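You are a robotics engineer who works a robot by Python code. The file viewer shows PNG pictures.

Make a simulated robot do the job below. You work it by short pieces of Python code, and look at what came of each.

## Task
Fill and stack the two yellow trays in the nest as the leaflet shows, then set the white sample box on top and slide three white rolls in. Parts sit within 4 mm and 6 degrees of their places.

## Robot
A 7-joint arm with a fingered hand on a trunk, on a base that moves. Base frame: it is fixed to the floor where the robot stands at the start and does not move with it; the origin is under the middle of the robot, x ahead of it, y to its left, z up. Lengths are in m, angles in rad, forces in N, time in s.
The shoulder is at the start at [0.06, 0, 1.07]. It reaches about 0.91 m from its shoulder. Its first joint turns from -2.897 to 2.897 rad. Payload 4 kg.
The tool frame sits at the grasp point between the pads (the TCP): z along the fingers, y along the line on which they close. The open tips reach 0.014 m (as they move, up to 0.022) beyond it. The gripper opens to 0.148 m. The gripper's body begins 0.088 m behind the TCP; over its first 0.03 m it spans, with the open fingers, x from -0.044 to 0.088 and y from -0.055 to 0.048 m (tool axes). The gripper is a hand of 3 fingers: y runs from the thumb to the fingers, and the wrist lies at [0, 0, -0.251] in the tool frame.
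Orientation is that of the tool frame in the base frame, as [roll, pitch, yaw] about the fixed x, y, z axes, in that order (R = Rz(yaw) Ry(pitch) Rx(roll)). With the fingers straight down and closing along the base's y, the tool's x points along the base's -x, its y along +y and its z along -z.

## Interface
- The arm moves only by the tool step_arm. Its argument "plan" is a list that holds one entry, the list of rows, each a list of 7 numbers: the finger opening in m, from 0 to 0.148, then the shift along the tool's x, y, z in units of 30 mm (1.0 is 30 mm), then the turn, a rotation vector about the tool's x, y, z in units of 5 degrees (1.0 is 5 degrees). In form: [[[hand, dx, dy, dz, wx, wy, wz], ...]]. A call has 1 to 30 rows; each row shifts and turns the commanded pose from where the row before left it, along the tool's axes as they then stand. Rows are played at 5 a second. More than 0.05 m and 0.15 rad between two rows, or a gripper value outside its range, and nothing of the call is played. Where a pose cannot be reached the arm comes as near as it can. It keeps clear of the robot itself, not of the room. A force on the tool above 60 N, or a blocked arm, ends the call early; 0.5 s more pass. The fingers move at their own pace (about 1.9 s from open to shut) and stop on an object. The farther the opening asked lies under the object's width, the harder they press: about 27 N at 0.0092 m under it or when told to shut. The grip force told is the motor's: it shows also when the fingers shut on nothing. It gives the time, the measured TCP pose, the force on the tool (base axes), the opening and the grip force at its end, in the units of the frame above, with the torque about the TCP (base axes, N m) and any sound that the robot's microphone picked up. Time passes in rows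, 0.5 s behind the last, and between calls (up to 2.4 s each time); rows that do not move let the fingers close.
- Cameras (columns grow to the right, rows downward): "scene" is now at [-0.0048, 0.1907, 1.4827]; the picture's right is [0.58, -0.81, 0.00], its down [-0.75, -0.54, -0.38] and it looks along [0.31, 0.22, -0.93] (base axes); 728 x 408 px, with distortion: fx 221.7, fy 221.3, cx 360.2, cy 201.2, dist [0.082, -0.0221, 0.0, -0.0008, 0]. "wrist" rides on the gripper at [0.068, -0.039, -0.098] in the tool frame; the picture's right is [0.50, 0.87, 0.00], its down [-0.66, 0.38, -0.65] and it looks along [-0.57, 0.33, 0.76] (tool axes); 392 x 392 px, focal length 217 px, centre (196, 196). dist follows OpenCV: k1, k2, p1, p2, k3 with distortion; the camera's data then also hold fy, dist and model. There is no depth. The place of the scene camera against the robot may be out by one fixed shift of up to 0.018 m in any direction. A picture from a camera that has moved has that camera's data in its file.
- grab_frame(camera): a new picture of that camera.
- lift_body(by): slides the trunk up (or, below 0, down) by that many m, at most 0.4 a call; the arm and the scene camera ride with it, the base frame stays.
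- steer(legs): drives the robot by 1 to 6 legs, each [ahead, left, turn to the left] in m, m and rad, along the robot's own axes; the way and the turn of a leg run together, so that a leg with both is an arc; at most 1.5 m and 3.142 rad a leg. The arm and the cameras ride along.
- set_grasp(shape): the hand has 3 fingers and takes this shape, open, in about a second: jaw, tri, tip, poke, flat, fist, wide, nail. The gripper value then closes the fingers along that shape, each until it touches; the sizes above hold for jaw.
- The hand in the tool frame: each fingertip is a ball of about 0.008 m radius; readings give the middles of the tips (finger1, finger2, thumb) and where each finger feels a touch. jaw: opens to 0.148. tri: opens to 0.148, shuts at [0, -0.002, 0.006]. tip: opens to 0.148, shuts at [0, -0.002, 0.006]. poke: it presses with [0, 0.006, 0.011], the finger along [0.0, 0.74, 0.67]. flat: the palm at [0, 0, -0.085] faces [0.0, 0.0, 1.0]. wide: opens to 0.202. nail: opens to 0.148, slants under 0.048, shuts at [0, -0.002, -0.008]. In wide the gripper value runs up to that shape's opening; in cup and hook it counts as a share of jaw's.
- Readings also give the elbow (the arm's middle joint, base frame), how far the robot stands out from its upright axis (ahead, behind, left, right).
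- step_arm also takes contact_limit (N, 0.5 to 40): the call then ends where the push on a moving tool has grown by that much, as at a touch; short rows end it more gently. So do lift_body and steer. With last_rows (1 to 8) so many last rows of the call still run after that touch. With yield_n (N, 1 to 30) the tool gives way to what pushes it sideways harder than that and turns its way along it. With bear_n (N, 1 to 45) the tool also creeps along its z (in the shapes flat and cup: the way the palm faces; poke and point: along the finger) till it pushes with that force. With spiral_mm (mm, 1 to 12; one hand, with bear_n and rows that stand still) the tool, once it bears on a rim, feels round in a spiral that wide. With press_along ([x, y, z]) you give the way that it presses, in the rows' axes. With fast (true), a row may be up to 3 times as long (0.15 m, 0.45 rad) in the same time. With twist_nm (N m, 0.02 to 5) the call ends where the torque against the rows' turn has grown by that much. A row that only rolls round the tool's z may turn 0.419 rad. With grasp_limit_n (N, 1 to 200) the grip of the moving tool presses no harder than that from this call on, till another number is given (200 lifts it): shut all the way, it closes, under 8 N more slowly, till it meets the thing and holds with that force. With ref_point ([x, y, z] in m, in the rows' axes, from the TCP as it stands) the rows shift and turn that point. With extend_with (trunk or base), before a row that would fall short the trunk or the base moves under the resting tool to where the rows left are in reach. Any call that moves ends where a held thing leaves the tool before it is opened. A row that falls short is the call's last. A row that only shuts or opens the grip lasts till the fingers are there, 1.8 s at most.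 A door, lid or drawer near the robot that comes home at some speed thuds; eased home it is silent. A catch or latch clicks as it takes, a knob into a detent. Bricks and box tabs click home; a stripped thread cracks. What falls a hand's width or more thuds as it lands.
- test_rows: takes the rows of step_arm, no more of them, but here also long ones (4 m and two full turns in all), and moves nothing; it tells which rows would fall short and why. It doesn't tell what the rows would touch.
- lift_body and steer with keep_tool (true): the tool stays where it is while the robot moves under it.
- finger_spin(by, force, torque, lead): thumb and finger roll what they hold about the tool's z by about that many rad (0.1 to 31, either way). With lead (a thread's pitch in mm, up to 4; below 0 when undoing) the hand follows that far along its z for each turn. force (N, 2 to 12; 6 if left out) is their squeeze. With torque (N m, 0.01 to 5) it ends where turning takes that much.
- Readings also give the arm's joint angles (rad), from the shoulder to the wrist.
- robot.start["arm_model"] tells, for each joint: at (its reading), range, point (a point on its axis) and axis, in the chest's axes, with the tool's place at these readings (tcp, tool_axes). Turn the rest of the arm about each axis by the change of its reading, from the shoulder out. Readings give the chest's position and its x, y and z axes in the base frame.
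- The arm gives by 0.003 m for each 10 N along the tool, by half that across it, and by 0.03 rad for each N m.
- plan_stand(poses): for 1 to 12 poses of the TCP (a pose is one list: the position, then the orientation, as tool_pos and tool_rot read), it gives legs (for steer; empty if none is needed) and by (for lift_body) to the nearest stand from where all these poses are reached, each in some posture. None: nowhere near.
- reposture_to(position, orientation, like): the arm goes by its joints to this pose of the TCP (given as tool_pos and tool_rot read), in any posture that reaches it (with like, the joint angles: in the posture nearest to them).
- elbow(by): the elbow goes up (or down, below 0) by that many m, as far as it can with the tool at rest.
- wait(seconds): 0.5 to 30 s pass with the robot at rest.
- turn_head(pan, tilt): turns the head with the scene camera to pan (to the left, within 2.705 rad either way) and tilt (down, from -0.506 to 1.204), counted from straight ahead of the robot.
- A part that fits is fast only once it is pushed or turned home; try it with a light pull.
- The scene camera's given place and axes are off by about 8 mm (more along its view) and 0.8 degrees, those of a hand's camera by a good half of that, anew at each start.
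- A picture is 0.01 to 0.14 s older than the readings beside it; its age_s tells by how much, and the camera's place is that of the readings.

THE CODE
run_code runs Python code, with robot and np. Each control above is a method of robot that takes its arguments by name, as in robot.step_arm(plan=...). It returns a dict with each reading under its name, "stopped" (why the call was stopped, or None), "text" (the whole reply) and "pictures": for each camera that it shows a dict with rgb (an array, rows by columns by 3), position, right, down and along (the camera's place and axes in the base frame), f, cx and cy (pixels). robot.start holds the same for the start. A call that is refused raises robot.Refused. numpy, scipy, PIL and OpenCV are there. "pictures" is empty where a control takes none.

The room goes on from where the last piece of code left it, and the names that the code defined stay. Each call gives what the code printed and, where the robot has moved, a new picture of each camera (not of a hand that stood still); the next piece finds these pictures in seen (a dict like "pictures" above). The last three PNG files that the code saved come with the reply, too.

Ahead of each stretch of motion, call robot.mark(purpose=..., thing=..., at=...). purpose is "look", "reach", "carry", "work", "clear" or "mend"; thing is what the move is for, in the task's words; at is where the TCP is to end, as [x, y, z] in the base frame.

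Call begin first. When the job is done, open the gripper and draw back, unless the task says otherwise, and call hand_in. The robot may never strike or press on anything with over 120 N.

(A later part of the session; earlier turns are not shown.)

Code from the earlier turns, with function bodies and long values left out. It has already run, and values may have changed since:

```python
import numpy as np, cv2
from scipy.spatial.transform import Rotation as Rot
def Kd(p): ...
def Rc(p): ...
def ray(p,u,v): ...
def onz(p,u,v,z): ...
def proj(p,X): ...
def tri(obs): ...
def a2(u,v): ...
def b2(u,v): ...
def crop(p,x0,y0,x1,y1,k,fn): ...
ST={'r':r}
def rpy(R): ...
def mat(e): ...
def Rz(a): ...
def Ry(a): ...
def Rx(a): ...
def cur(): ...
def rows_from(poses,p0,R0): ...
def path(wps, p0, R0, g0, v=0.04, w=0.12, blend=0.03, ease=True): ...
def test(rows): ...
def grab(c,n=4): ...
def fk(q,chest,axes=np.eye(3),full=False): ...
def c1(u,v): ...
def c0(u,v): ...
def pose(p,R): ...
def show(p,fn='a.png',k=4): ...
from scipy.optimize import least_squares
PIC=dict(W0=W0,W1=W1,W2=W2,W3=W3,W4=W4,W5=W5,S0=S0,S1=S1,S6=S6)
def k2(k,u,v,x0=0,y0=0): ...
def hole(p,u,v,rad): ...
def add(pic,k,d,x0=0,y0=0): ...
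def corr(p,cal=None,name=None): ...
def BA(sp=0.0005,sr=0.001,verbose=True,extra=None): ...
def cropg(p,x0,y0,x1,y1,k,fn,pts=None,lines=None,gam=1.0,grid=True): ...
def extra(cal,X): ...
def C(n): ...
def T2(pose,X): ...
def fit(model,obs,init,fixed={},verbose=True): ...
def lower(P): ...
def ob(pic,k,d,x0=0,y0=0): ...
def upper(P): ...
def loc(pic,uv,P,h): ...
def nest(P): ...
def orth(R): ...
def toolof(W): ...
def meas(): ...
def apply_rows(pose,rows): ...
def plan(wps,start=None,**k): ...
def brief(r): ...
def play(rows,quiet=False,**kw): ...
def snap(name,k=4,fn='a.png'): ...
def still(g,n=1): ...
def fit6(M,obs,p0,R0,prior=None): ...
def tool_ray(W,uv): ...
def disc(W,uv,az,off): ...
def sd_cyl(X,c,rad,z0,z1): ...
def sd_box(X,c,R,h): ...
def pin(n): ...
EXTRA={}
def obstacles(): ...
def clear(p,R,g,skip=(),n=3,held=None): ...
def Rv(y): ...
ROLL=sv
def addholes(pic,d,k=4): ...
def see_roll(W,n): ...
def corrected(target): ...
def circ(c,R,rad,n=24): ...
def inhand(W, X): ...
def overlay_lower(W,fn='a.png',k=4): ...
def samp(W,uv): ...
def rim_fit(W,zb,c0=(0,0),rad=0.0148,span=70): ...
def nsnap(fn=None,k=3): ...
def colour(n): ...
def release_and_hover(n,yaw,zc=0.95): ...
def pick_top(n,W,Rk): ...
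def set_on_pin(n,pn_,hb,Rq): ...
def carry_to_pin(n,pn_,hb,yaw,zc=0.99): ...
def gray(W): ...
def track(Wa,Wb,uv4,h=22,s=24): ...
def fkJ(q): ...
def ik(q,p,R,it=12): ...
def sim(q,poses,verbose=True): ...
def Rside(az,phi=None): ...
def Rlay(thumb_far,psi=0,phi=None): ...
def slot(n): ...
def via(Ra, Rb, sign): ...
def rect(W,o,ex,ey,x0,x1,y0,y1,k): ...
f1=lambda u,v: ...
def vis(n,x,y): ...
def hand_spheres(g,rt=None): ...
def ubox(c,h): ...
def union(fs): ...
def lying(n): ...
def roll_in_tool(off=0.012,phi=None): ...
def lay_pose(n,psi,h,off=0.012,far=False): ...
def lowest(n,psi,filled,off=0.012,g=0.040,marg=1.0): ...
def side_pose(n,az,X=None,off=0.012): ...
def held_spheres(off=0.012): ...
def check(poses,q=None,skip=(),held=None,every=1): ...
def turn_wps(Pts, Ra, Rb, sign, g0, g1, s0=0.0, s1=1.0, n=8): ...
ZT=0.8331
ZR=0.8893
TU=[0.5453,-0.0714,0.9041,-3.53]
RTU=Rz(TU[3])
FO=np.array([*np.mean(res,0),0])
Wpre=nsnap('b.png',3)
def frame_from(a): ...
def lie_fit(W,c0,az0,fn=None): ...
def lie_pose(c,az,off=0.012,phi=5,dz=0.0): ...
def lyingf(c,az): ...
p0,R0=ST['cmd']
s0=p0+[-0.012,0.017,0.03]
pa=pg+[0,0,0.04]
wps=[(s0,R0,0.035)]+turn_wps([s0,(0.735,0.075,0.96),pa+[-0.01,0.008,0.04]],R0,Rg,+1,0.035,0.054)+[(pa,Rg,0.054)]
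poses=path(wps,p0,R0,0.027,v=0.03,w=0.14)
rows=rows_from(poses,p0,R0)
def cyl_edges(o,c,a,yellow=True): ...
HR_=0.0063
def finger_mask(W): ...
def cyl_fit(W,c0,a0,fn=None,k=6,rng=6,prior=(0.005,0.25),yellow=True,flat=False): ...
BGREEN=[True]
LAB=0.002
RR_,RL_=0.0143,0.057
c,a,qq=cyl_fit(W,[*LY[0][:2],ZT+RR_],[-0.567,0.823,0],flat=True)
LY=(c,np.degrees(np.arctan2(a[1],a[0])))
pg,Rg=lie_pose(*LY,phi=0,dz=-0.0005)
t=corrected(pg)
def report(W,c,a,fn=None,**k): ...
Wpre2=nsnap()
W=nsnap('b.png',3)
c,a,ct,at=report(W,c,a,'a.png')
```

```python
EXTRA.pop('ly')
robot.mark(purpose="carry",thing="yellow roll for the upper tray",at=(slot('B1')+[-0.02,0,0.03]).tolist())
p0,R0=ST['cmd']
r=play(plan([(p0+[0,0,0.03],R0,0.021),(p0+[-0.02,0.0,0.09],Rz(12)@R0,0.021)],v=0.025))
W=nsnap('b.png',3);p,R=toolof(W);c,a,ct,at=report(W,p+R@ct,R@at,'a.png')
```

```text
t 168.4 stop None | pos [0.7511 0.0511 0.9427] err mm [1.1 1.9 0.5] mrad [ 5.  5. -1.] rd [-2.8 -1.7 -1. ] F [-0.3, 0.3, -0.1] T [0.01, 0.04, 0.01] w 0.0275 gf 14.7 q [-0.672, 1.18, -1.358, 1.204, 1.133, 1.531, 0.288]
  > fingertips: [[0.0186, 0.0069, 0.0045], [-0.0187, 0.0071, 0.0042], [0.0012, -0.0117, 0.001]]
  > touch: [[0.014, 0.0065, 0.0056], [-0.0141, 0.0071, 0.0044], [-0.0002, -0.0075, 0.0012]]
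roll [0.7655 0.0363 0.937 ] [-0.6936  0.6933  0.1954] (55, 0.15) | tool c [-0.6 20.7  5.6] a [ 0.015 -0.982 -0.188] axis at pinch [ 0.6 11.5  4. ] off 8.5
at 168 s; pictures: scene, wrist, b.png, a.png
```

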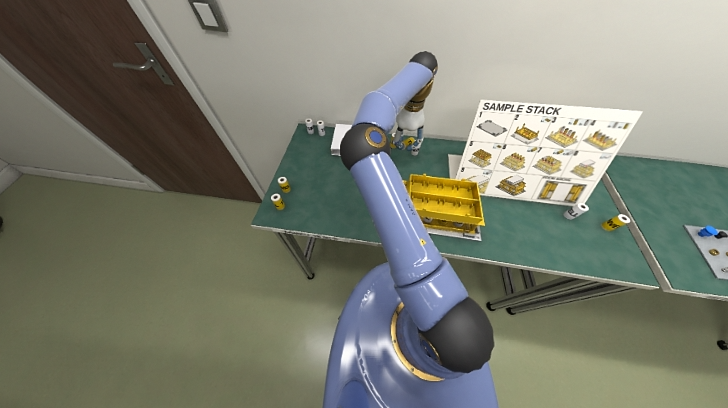

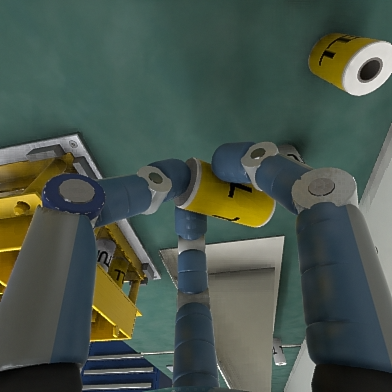

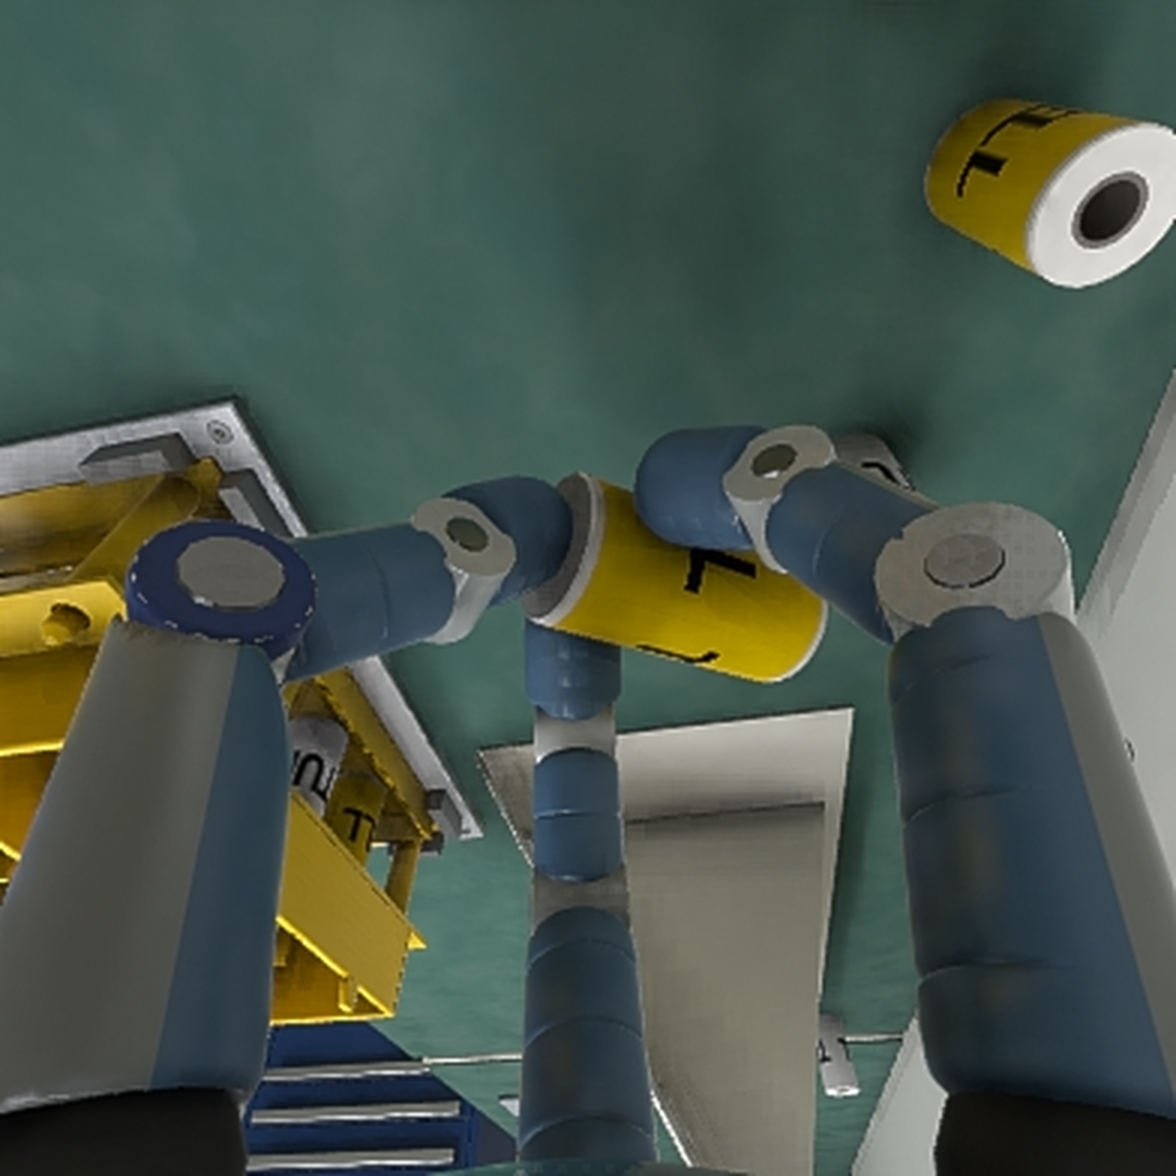

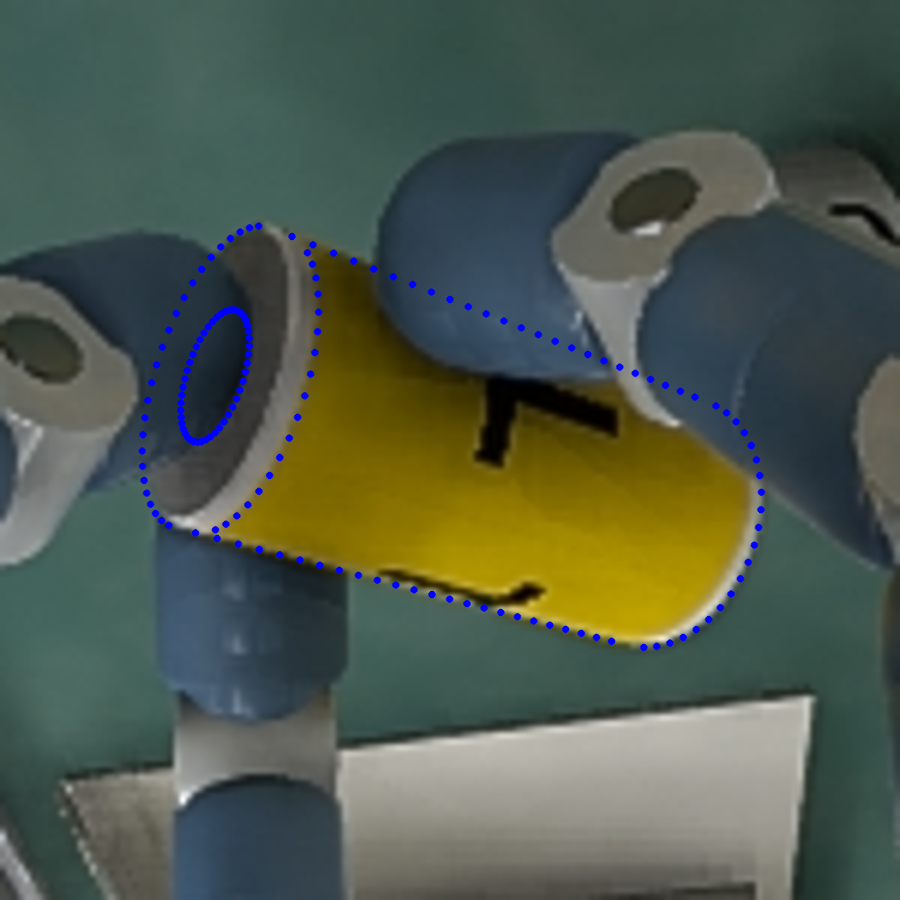

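```python
Wh9=W;print('hidden roll',onz(corr(W),*k2(3,842,1090),ZR),onz(corr(W),*k2(3,831,1019),ZT))
def hand_actual(ft):
    S=[];ft=np.array(ft)
    for i in range(3):
        rho=np.hypot(*ft[i,:2]);H=hand_spheres(2*rho-0.016)[24*i:24*i+24].copy()
        H[:,:3]+=np.outer(np.linspace(1,0,24),ft[i]-H[0,:3]);S.append(H)
    S=np.vstack(S+[hand_spheres(0.03)[72:]]);S[:,:3]+=FO;return S
def free_tips(g):
    r_=g/2+0.008;return np.array([[0.866*r_,0.5*r_,0.006],[-0.866*r_,0.5*r_,0.006],[0,-r_,0.006]])
def clearS(p,R,S,keys=None,n=1):
    X=S[:,:3]@R.T+p
    return sorted((round(float((f(X)-S[:,3]).min())*1000,1),k) for k,f in obstacles().items() if keys is None or k in keys or k[0]=='L')[:n]
UK=('ufloor','uwalls','uends','udiv','ulugs','utabs')
def roll_pts(ct,at):
    F=frame_from(at);return np.vstack([np.c_[circ(ct+F[:,2]*s*RL_/2,F,RR_,36),np.zeros(37)] for s in (1,-1)]+[np.c_[circ(ct+F[:,2]*s*RL_/2,F,RR_,12),np.zeros(13)] for s in np.linspace(-.9,.9,19)])
def lay_R(at,psi,tilt,far=False):
    # tool orientation that puts the held roll's axis along the tray's X, thumb end raised by tilt
    e1=at/np.linalg.norm(at);e3=np.array([0,0,-1.]);e3=e3-e1*(e3@e1);e3/=np.linalg.norm(e3);A=np.stack([e1,np.cross(e3,e1),e3],1)
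    sg=1 if far else -1
    b1=np.array([sg,0,0.]);b3=np.array([0,0,1.]);B=np.stack([b1,np.cross(b3,b1),b3],1)
    return RTU@Ry(-sg*tilt)@Rx(psi)@B@A.T
def lay_plan(n,ct,at,ft,psi=0,tilt=5,dx=0.0,dy=0.0,far=False,gopen=0.038,marg=1.0,verbose=True):
    R=lay_R(at,psi,tilt,far);Ss=[hand_actual(np.array(ft)*(1-s)+free_tips(gopen)*s) for s in (0,0.25,0.5,0.75,1)];RP=roll_pts(ct,at)
    for h in np.arange(0.005,0.045,0.0005):
        p=slot(n)+RTU@[dx,dy,h]-R@ct;cs=min(clearS(p,R,S,UK)[0] for S in Ss)
        if cs[0]>=marg: break
    if verbose: print(n,'psi',psi,'tilt',tilt,'drop',round(h*1000,1),cs,'roll gaps',clearS(p,R,RP,UK,3))
    return p,R,h
ft=W['r']['fingertips']
for tilt in (0,5,8,11):
    lay_plan('B1',ct,at,ft,0,tilt,dx=0.0005)
for psi in (0,10,20,30): lay_plan('B0',ct,at,ft,psi,5,dy=-0.002)
for tilt in (0,5,8): lay_plan('F1',ct,at,ft,0,tilt)
for tilt in (5,): lay_plan('F1',ct,at,ft,0,tilt,far=True);lay_plan('F0',ct,at,ft,0,tilt);lay_plan('F0',ct,at,ft,15,tilt,dy=-0.002)
```

```text
hidden roll [ 0.8115 -0.6267  0.8893] [ 0.8168 -0.6328  0.8331]
B1 psi 0 tilt 0 drop 28.5 (1.2, 'udiv') roll gaps [(2.3, 'uwalls'), (3.3, 'udiv'), (17.9, 'ulugs')]
B1 psi 0 tilt 5 drop 25.0 (1.3, 'udiv') roll gaps [(2.2, 'udiv'), (2.6, 'uwalls'), (15.3, 'utabs')]
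B1 psi 0 tilt 8 drop 23.0 (1.3, 'udiv') roll gaps [(1.6, 'udiv'), (2.3, 'uwalls'), (12.5, 'utabs')]
B1 psi 0 tilt 11 drop 21.0 (1.1, 'udiv') roll gaps [(1.1, 'udiv'), (1.8, 'uwalls'), (9.8, 'utabs')]
B0 psi 0 tilt 5 drop 27.5 (1.0, 'uends') roll gaps [(1.7, 'udiv'), (2.8, 'ulugs'), (3.3, 'uwalls')]
B0 psi 10 tilt 5 drop 24.5 (1.1, 'udiv') roll gaps [(1.7, 'udiv'), (2.5, 'ulugs'), (3.0, 'uwalls')]
B0 psi 20 tilt 5 drop 24.5 (1.2, 'udiv') roll gaps [(1.7, 'udiv'), (2.5, 'ulugs'), (3.0, 'uwalls')]
B0 psi 30 tilt 5 drop 24.5 (1.4, 'udiv') roll gaps [(1.7, 'udiv'), (2.5, 'ulugs'), (3.0, 'uwalls')]
F1 psi 0 tilt 0 drop 34.0 (1.2, 'uwalls') roll gaps [(2.8, 'uwalls'), (5.1, 'udiv'), (18.4, 'ulugs')]
F1 psi 0 tilt 5 drop 30.5 (1.3, 'uwalls') roll gaps [(1.7, 'uwalls'), (4.0, 'udiv'), (18.3, 'ulugs')]
F1 psi 0 tilt 8 drop 28.5 (1.1, 'uwalls') roll gaps [(1.1, 'uwalls'), (4.3, 'udiv'), (17.1, 'utabs')]
F1 psi 0 tilt 5 drop 24.5 (1.0, 'udiv') roll gaps [(1.7, 'udiv'), (3.0, 'uwalls'), (14.9, 'utabs')]
F0 psi 0 tilt 5 drop 36.0 (1.2, 'ulugs') roll gaps [(1.9, 'ulugs'), (3.5, 'uwalls'), (5.6, 'udiv')]
F0 psi 15 tilt 5 drop 36.5 (1.2, 'ulugs') roll gaps [(1.8, 'ulugs'), (3.9, 'uwalls'), (6.0, 'udiv')]
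at 168 s; pictures: none, as the robot has not moved
```

```python
ROLL['h']=np.array([0.814,-0.63])
pf,Rf,hh=lay_plan('B1',ct,at,ft,0,6,dx=0.0003)
p0,R0=ST['cmd'];G=ST['g']
poses=path([((0.70,0.02,1.0),None,G),(pf+[0.01,0.003,0.055],Rf,G),(pf+[0,0,0.018],Rf,G)],p0,R0,G,v=0.03,w=0.13)
RP=roll_pts(ct,at);check(poses,held=RP)
r=play(rows_from(poses,p0,R0))
def tray_lines(q):
    L=[];Tt=lambda P:proj(q,T2(TU,P))
    def seg(a,b): return Tt(np.linspace(a,b,12))
    for x in (-0.0636,0.0636): L.append(seg((x,-0.1,0.0382),(x,0.1,0.0382)))
    L.append(seg((0,-0.1,0.0324),(0,0.1,0.0324)))
    for y in (-0.1002,0.1002): L.append(seg((-0.0636,y,0.0382),(0.0636,y,0.0382)))
    for x0,x1 in ((-0.0625,-0.052),(-0.012,-0.002),(0.002,0.012),(0.052,0.0625)):
        for y in (-0.072,-0.024,0.024,0.072):
            for d in (-0.0168,0.0168): L.append(Tt([(x0,y+d,0.0145),(x1,y+d,0.0145)]))
    return L
W=nsnap();p,R=toolof(W);BGREEN[0]=False
c,a,ct2,at2=report(W,p+R@ct,R@at,'b.png',rng=3)
cropg(W,0,0,392,392,4,'a.png',lines=tray_lines(corr(W)))
```

```text
B1 psi 0 tilt 6 drop 24.0 (1.1, 'udiv') roll gaps [(1.8, 'udiv'), (2.6, 'uwalls'), (14.1, 'utabs')]
hand mm [(57.9, 'g1'), (79.5, 'g1'), (80.5, 'uends'), (69.1, 'uends'), (55.6, 'ulugs'), (41.6, 'ulugs'), (37.6, 'ulugs'), (37.4, 'ulugs'), (39.4, 'ulugs'), (30.2, 'uwalls'), (11.7, 'uwalls'), (5.5, 'uwalls')] min (5.5, 'uwalls', 11) | arm (0.139, 'wall') ik 0.0 q [-1.05  0.66 -1.51  2.12  0.82  1.05 -0.82] margin 0.45
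t 171.1 stop None | pos [ 0.5593 -0.0459  0.9678] err mm [1.1 2.  0.8] mrad [2. 3. 4.] rd [-2.9 -4.1 -2. ] F [0.2, 0.0, -0.6] T [0.0, 0.01, 0.01] w 0.0274 gf 15.0 q [-1.04, 0.764, -1.569, 2.115, 0.913, 1.136, -0.915]
  > fingertips: [[0.0187, 0.0083, 0.0046], [-0.0189, 0.0063, 0.0055], [-0.0001, -0.0128, 0.002]]
  > touch: [[0.0141, 0.0075, 0.0057], [-0.0139, 0.0069, 0.0034], [-0.0008, -0.007, 0.0013]]
roll [ 0.5812 -0.0474  0.9635] [-0.9951  0.0516  0.0847] (59, 0.16) | tool c [-0.6 21.6  6. ] a [ 0.01  -0.986 -0.166] axis at pinch [ 0.6 11.5  4.5] off 9.3
at 171 s; pictures: scene, wrist, b.png, a.png
```

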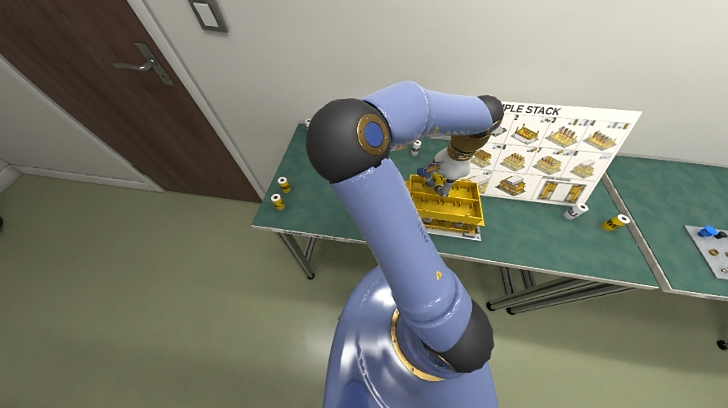

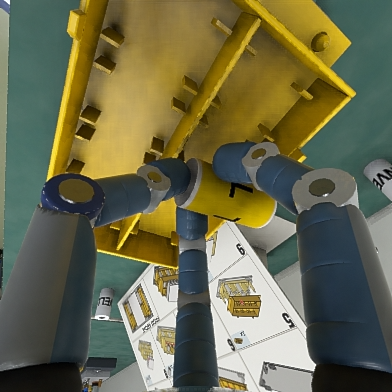

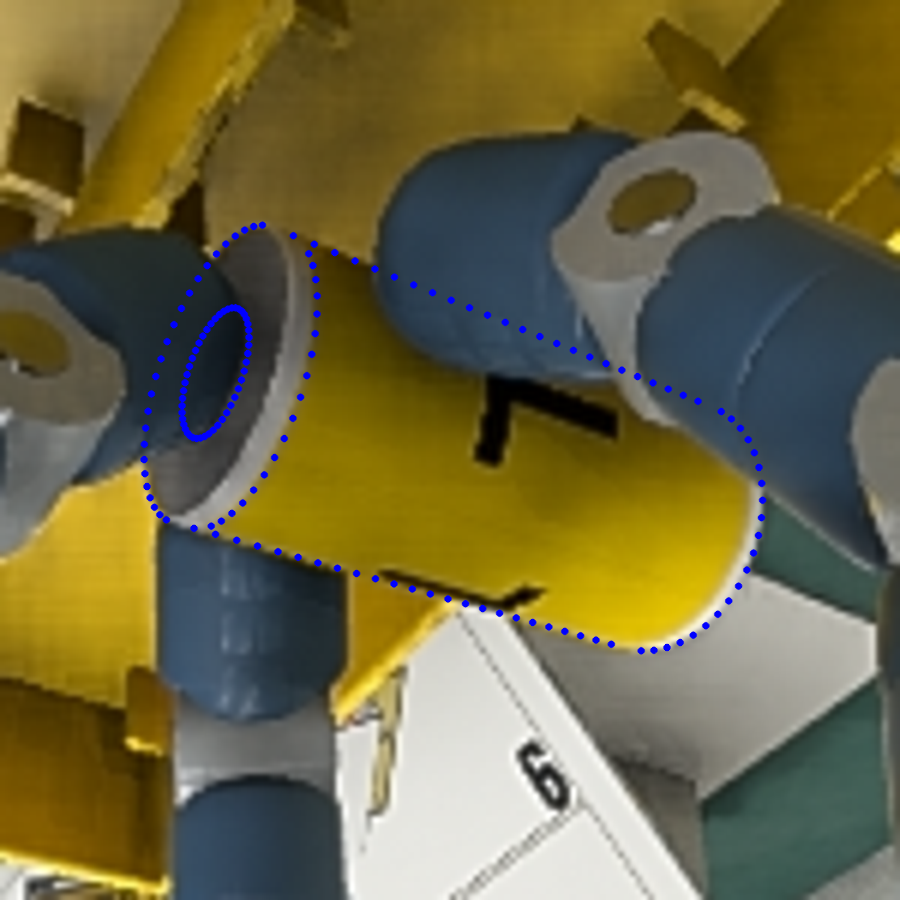

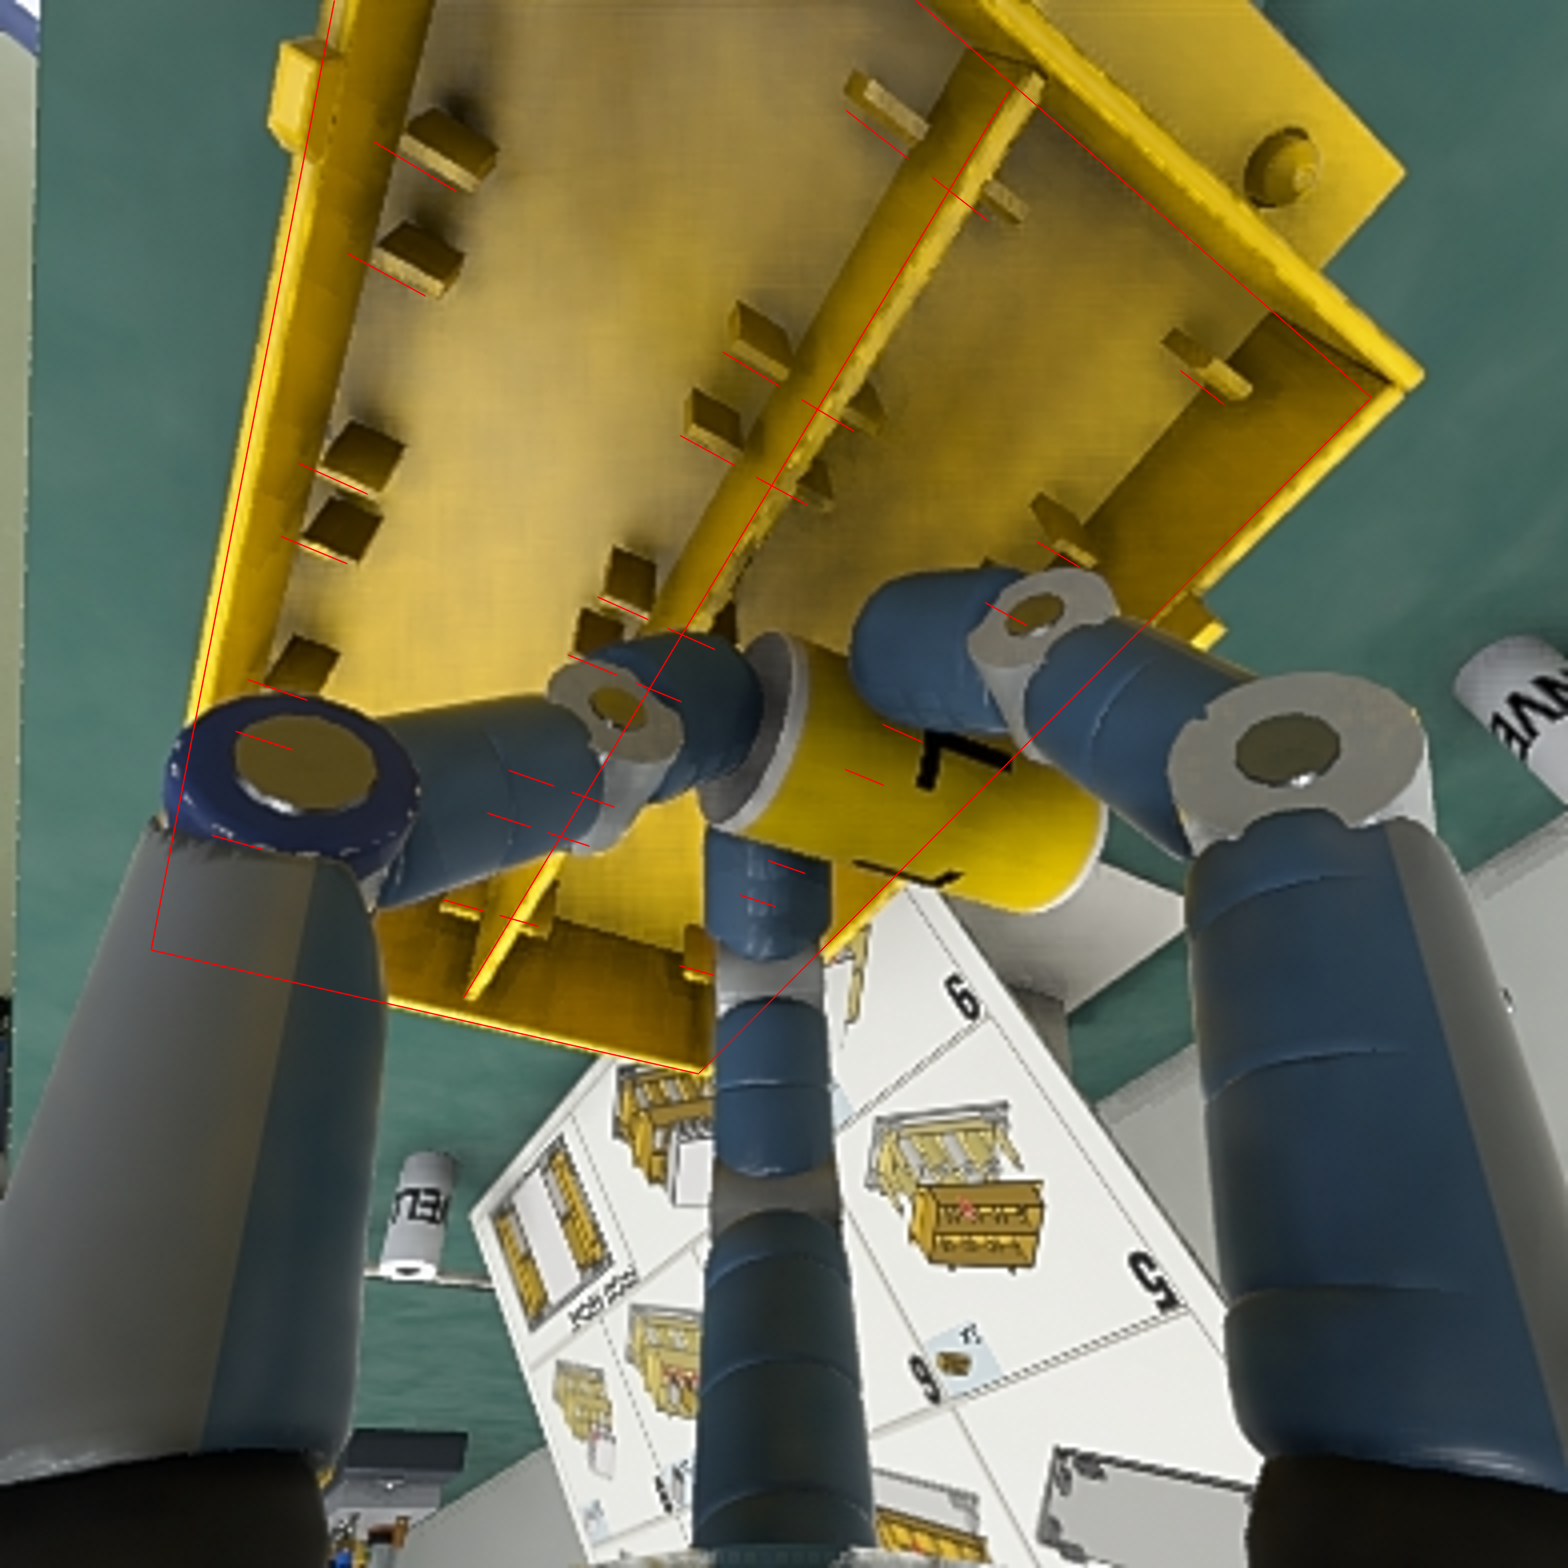

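```python
def tray_edges():
    P=[];N=[];TG=[]
    def seg(a,b,n,k):
        a,b=np.array(a),np.array(b)
        for s_ in np.linspace(0,1,k): P.append(a+(b-a)*s_);N.append(n);TG.append((b-a)/np.linalg.norm(b-a))
    for sx in (1,-1):
        for y0,y1,k in ((-0.1,-0.068,6),(-0.053,0.053,22),(0.068,0.1,6)): seg((sx*0.0658,y0,0.0382),(sx*0.0658,y1,0.0382),(sx,0,0),k)
        seg((sx*0.0658,0.106,0.002),(sx*0.0658,0.121,0.002),(sx,0,0),5)
    for sy in (1,-1):
        seg((-0.063,sy*0.1023,0.0382),(0.063,sy*0.1023,0.0382),(0,sy,0),24);seg((-0.063,sy*0.1228,0.002),(0.063,sy*0.1228,0.002),(0,sy,0),24)
    return np.array(P),np.array(N,float),np.array(TG)
def tray_fit(W,fn=None,held=None):
    q=corr(W);P,N,TG=tray_edges();fm=finger_mask(W);x=np.zeros(4)
    if held is not None:
        p,R=toolof(W);cv2.fillConvexPoly(fm,cv2.convexHull(proj(q,held[:,:3]@R.T+p).astype(np.int32)),1);fm=cv2.dilate(fm,np.ones((5,5),np.uint8))
    pose=lambda x:[TU[0]+x[0],TU[1]+x[1],TU[2]+x[2],TU[3]+x[3]]
    for rg in (8,5,3,2):
        X=T2(pose(x),P);uv=proj(q,X);t2=proj(q,X+TG@RTU.T*0.001)-uv;n2=np.stack([-t2[:,1],t2[:,0]],1);n2/=np.linalg.norm(n2,axis=1,keepdims=True)
        n2*=np.sign(((proj(q,X+N@RTU.T*0.001)-uv)*n2).sum(1))[:,None]
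        ts=np.arange(-rg,rg+0.01,0.2);S=uv[:,None]+ts[None,:,None]*n2[:,None]
        yl=lambda I:(I[...,0]-I[...,2])
        A,B=samp(W,S-0.7*n2[:,None]),samp(W,S+0.7*n2[:,None]);B2=samp(W,S+2.5*n2[:,None]);G=yl(A)-yl(B)
        G[(yl(B2)>25)|((B2[...,2]>B2[...,0]*1.35+8)&(B2[...,2]>B2[...,1]*1.08))]=0
        j=G.argmax(1);ui=np.clip(uv.round().astype(int),0,391)
        ok=(G.max(1)>35)&(fm[ui[:,1],ui[:,0]]==0)&(uv.min(1)>3)&(uv.max(1)<388)&((X-q['position'])@q['along']>0.02);tg=uv+ts[j][:,None]*n2
        f=lambda x:np.concatenate([((proj(q,T2(pose(x),P))-tg)*n2).sum(1)[ok],x/[0.006,0.006,0.001,0.3]])
        x=least_squares(f,x,loss='soft_l1',f_scale=0.5,x_scale=[.001,.001,.001,.3]).x
    e=f(x)[:-4];print('tray shift mm',(x[:3]*1000).round(1),'yaw',x[3].round(2),'n',ok.sum(),'res',np.median(np.abs(e)).round(2))
    if fn: cropg(W,0,0,392,392,3,fn,pts=proj(q,T2(pose(x),P))[ok])
    return x[:3]
dT=tray_fit(W,'a.png',RP)
for n in ('W42','W41'): tray_fit(PIC[n])
```

```text
tray shift mm [1.4 3.2 0.7] yaw -0.07 n 52 res 0.24
tray shift mm [ 0.2 -0.4 -0.3] yaw -0.17 n 41 res 0.19
numpy/_core/fromnumeric.py:3860: RuntimeWarning: Mean of empty slice.
  return _methods._mean(a, axis=axis, dtype=dtype,
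numpy/_core/_methods.py:144: RuntimeWarning: invalid value encountered in scalar divide
  ret = ret.dtype.type(ret / rcount)
tray shift mm [0. 0. 0.] yaw 0.0 n 0 res nan
at 171 s; pictures: a.png
```

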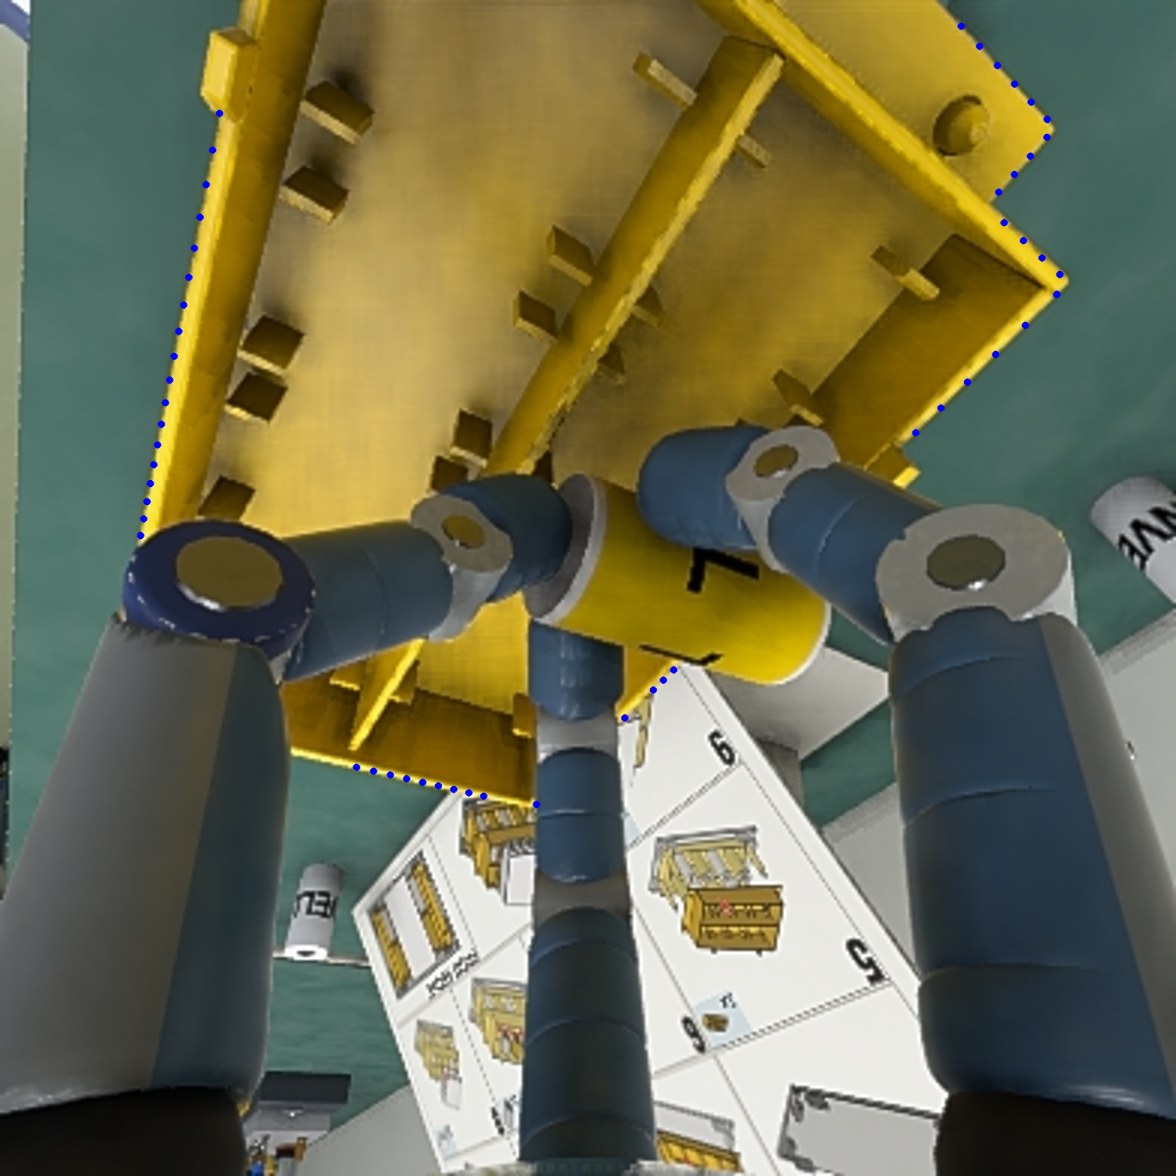

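```python
ct,at=(ct+ct2)/2,(at+at2)/2;p,R=toolof(W)
d=slot('B1')+dT+RTU@[0.0003,0,0.0238]-(p+R@ct);print(d*1000)
pc,Rcm=ST['cmd']
r=play(plan([(pc+[d[0],d[1],-0.005],Rcm,G),(pc+d,Rcm,G)],v=0.004,blend=0.002,ease=False),contact_limit=2.5)
W=nsnap();p,R=toolof(W);dT=tray_fit(W,None,RP);c,a,ct2,at2=report(W,p+R@ct,R@at,None,rng=3)
print('roll in slot frame mm',(RTU.T@(p+R@ct-slot('B1')-dT)*1000).round(1),RTU.T@a)
show(W,'a.png',3)
```

```text
[ -0.0977   1.2058 -18.1486]
t 172.6 stop None | pos [ 0.5588 -0.0461  0.95  ] err mm [0.7 0.5 1.2] mrad [0. 3. 2.] rd [-0.9 -1.3 -1.4] F [-0.1, -0.3, 0.3] T [-0.02, 0.03, 0.01] w 0.0286 gf 15.5 q [-1.019, 0.785, -1.527, 2.138, 0.956, 1.105, -0.939]
  > fingertips: [[0.0201, 0.0062, 0.0037], [-0.0194, 0.0052, 0.003], [-0.0003, -0.0123, 0.0006]]
  > touch: [[0.0139, 0.0062, 0.0037], [-0.014, 0.0063, 0.0042], [0.0001, -0.0079, 0.0018]]
tray shift mm [0.2 1.8 0.8] yaw -0.22 n 58 res 0.21
roll [ 0.5796 -0.047   0.9461] [-0.9915  0.0466  0.1218] (58, 0.12) | tool c [ 0.1 20.4  5.6] a [ 0.002 -0.979 -0.202] axis at pinch [ 1.1 11.5  3.9] off 8.2
roll in slot frame mm [ 1.1 -0.  24.1] [-0.9924 -0.0145  0.1218]
at 173 s; pictures: scene, wrist, a.png
```

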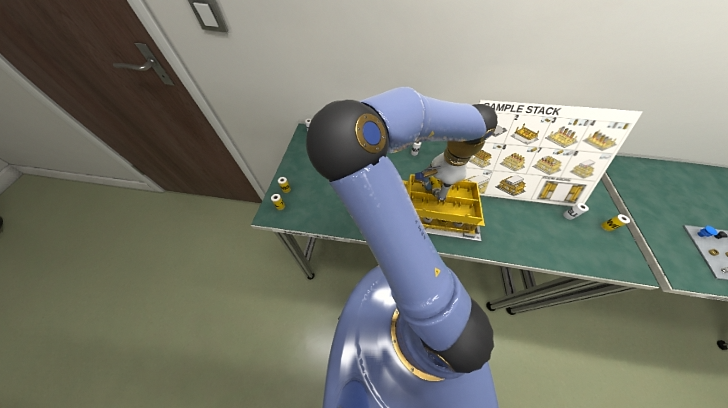

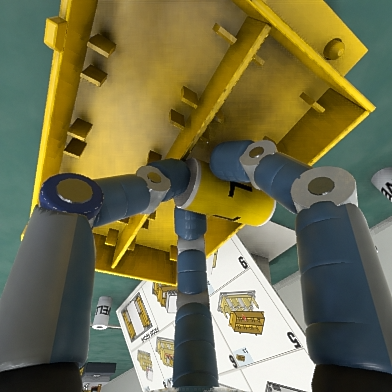

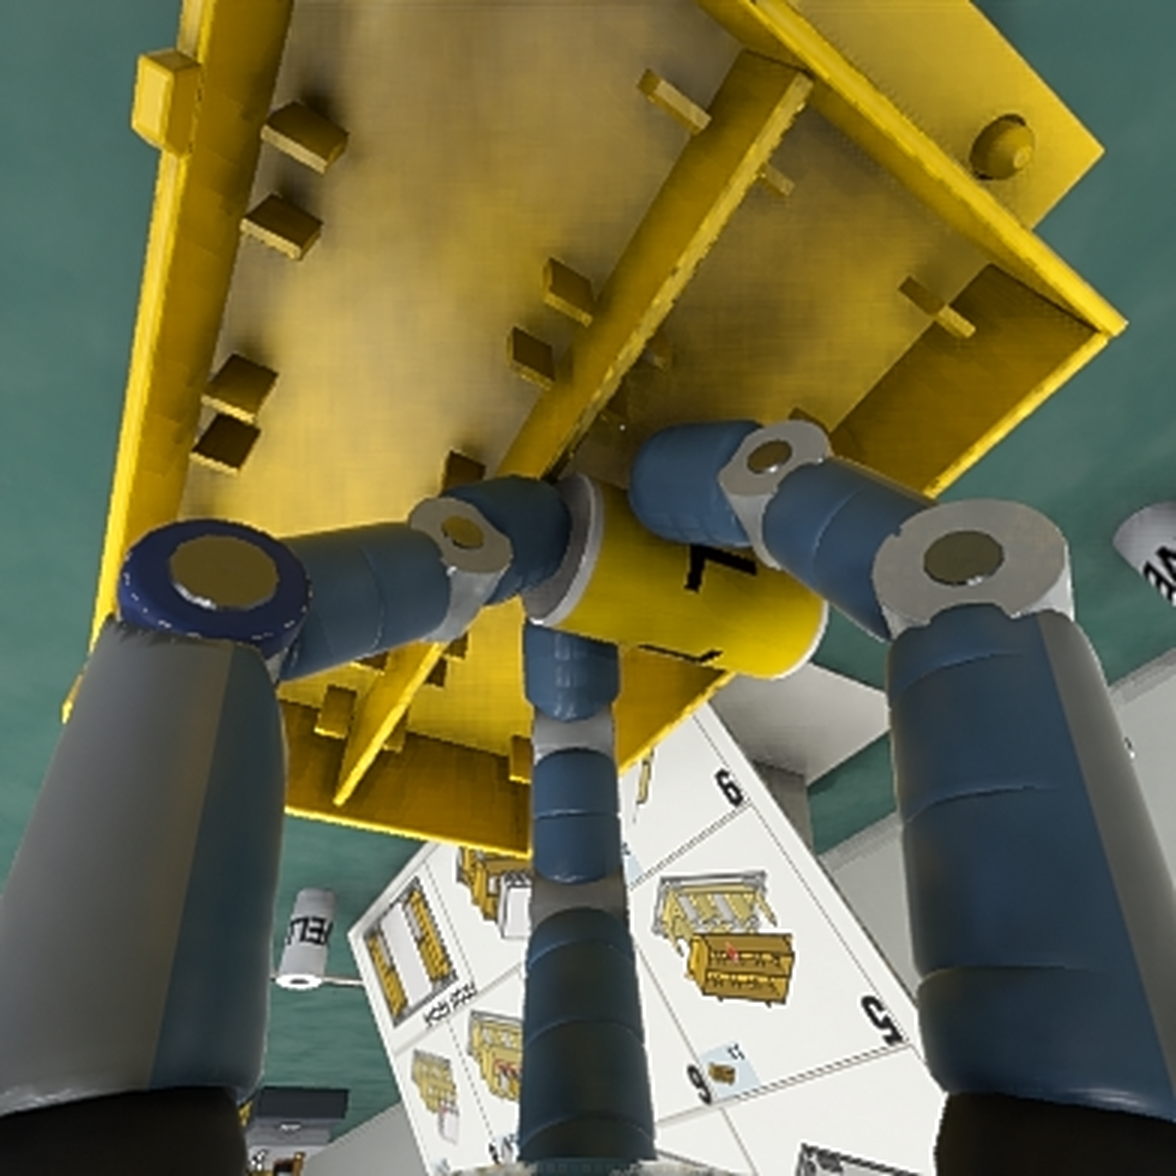

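```python
robot.mark(purpose="clear",thing="yellow roll in the upper tray",at=(ST['cmd'][0]+[0,0,0.04]).tolist())
r=play(still(0.04,2))
W=nsnap('a.png',3);dT=tray_fit(W)
c,a,qq=cyl_fit(W,slot('B1')+dT+[0,0,-0.0007],-RTU[:,0],'b.png',rng=4);print((RTU.T@(c-slot('B1')-dT)*1000).round(1),RTU.T@a,qq)
```

```text
t 174.2 stop None | pos [ 0.5587 -0.0461  0.9502] err mm [0.6 0.6 1.4] mrad [0. 3. 2.] rd [-0.9 -1.3 -1.5] F [-0.8, 0.1, 0.6] T [-0.05, -0.02, -0.02] w 0.0404 gf 0.1 q [-1.019, 0.785, -1.529, 2.138, 0.956, 1.105, -0.939]
  > mean force: [-0.09, -0.14, -0.1]
  > fingertips: [[0.0246, 0.0126, 0.006], [-0.0241, 0.0135, 0.0058], [0.0001, -0.0274, 0.0056]]
tray shift mm [0.4 1.7 0.9] yaw -0.09 n 58 res 0.33
[-0.2 -0.6 -1. ] [-0.9999  0.0048  0.0113] (88, 0.22)
at 174 s; pictures: scene, wrist, a.png, b.png
```

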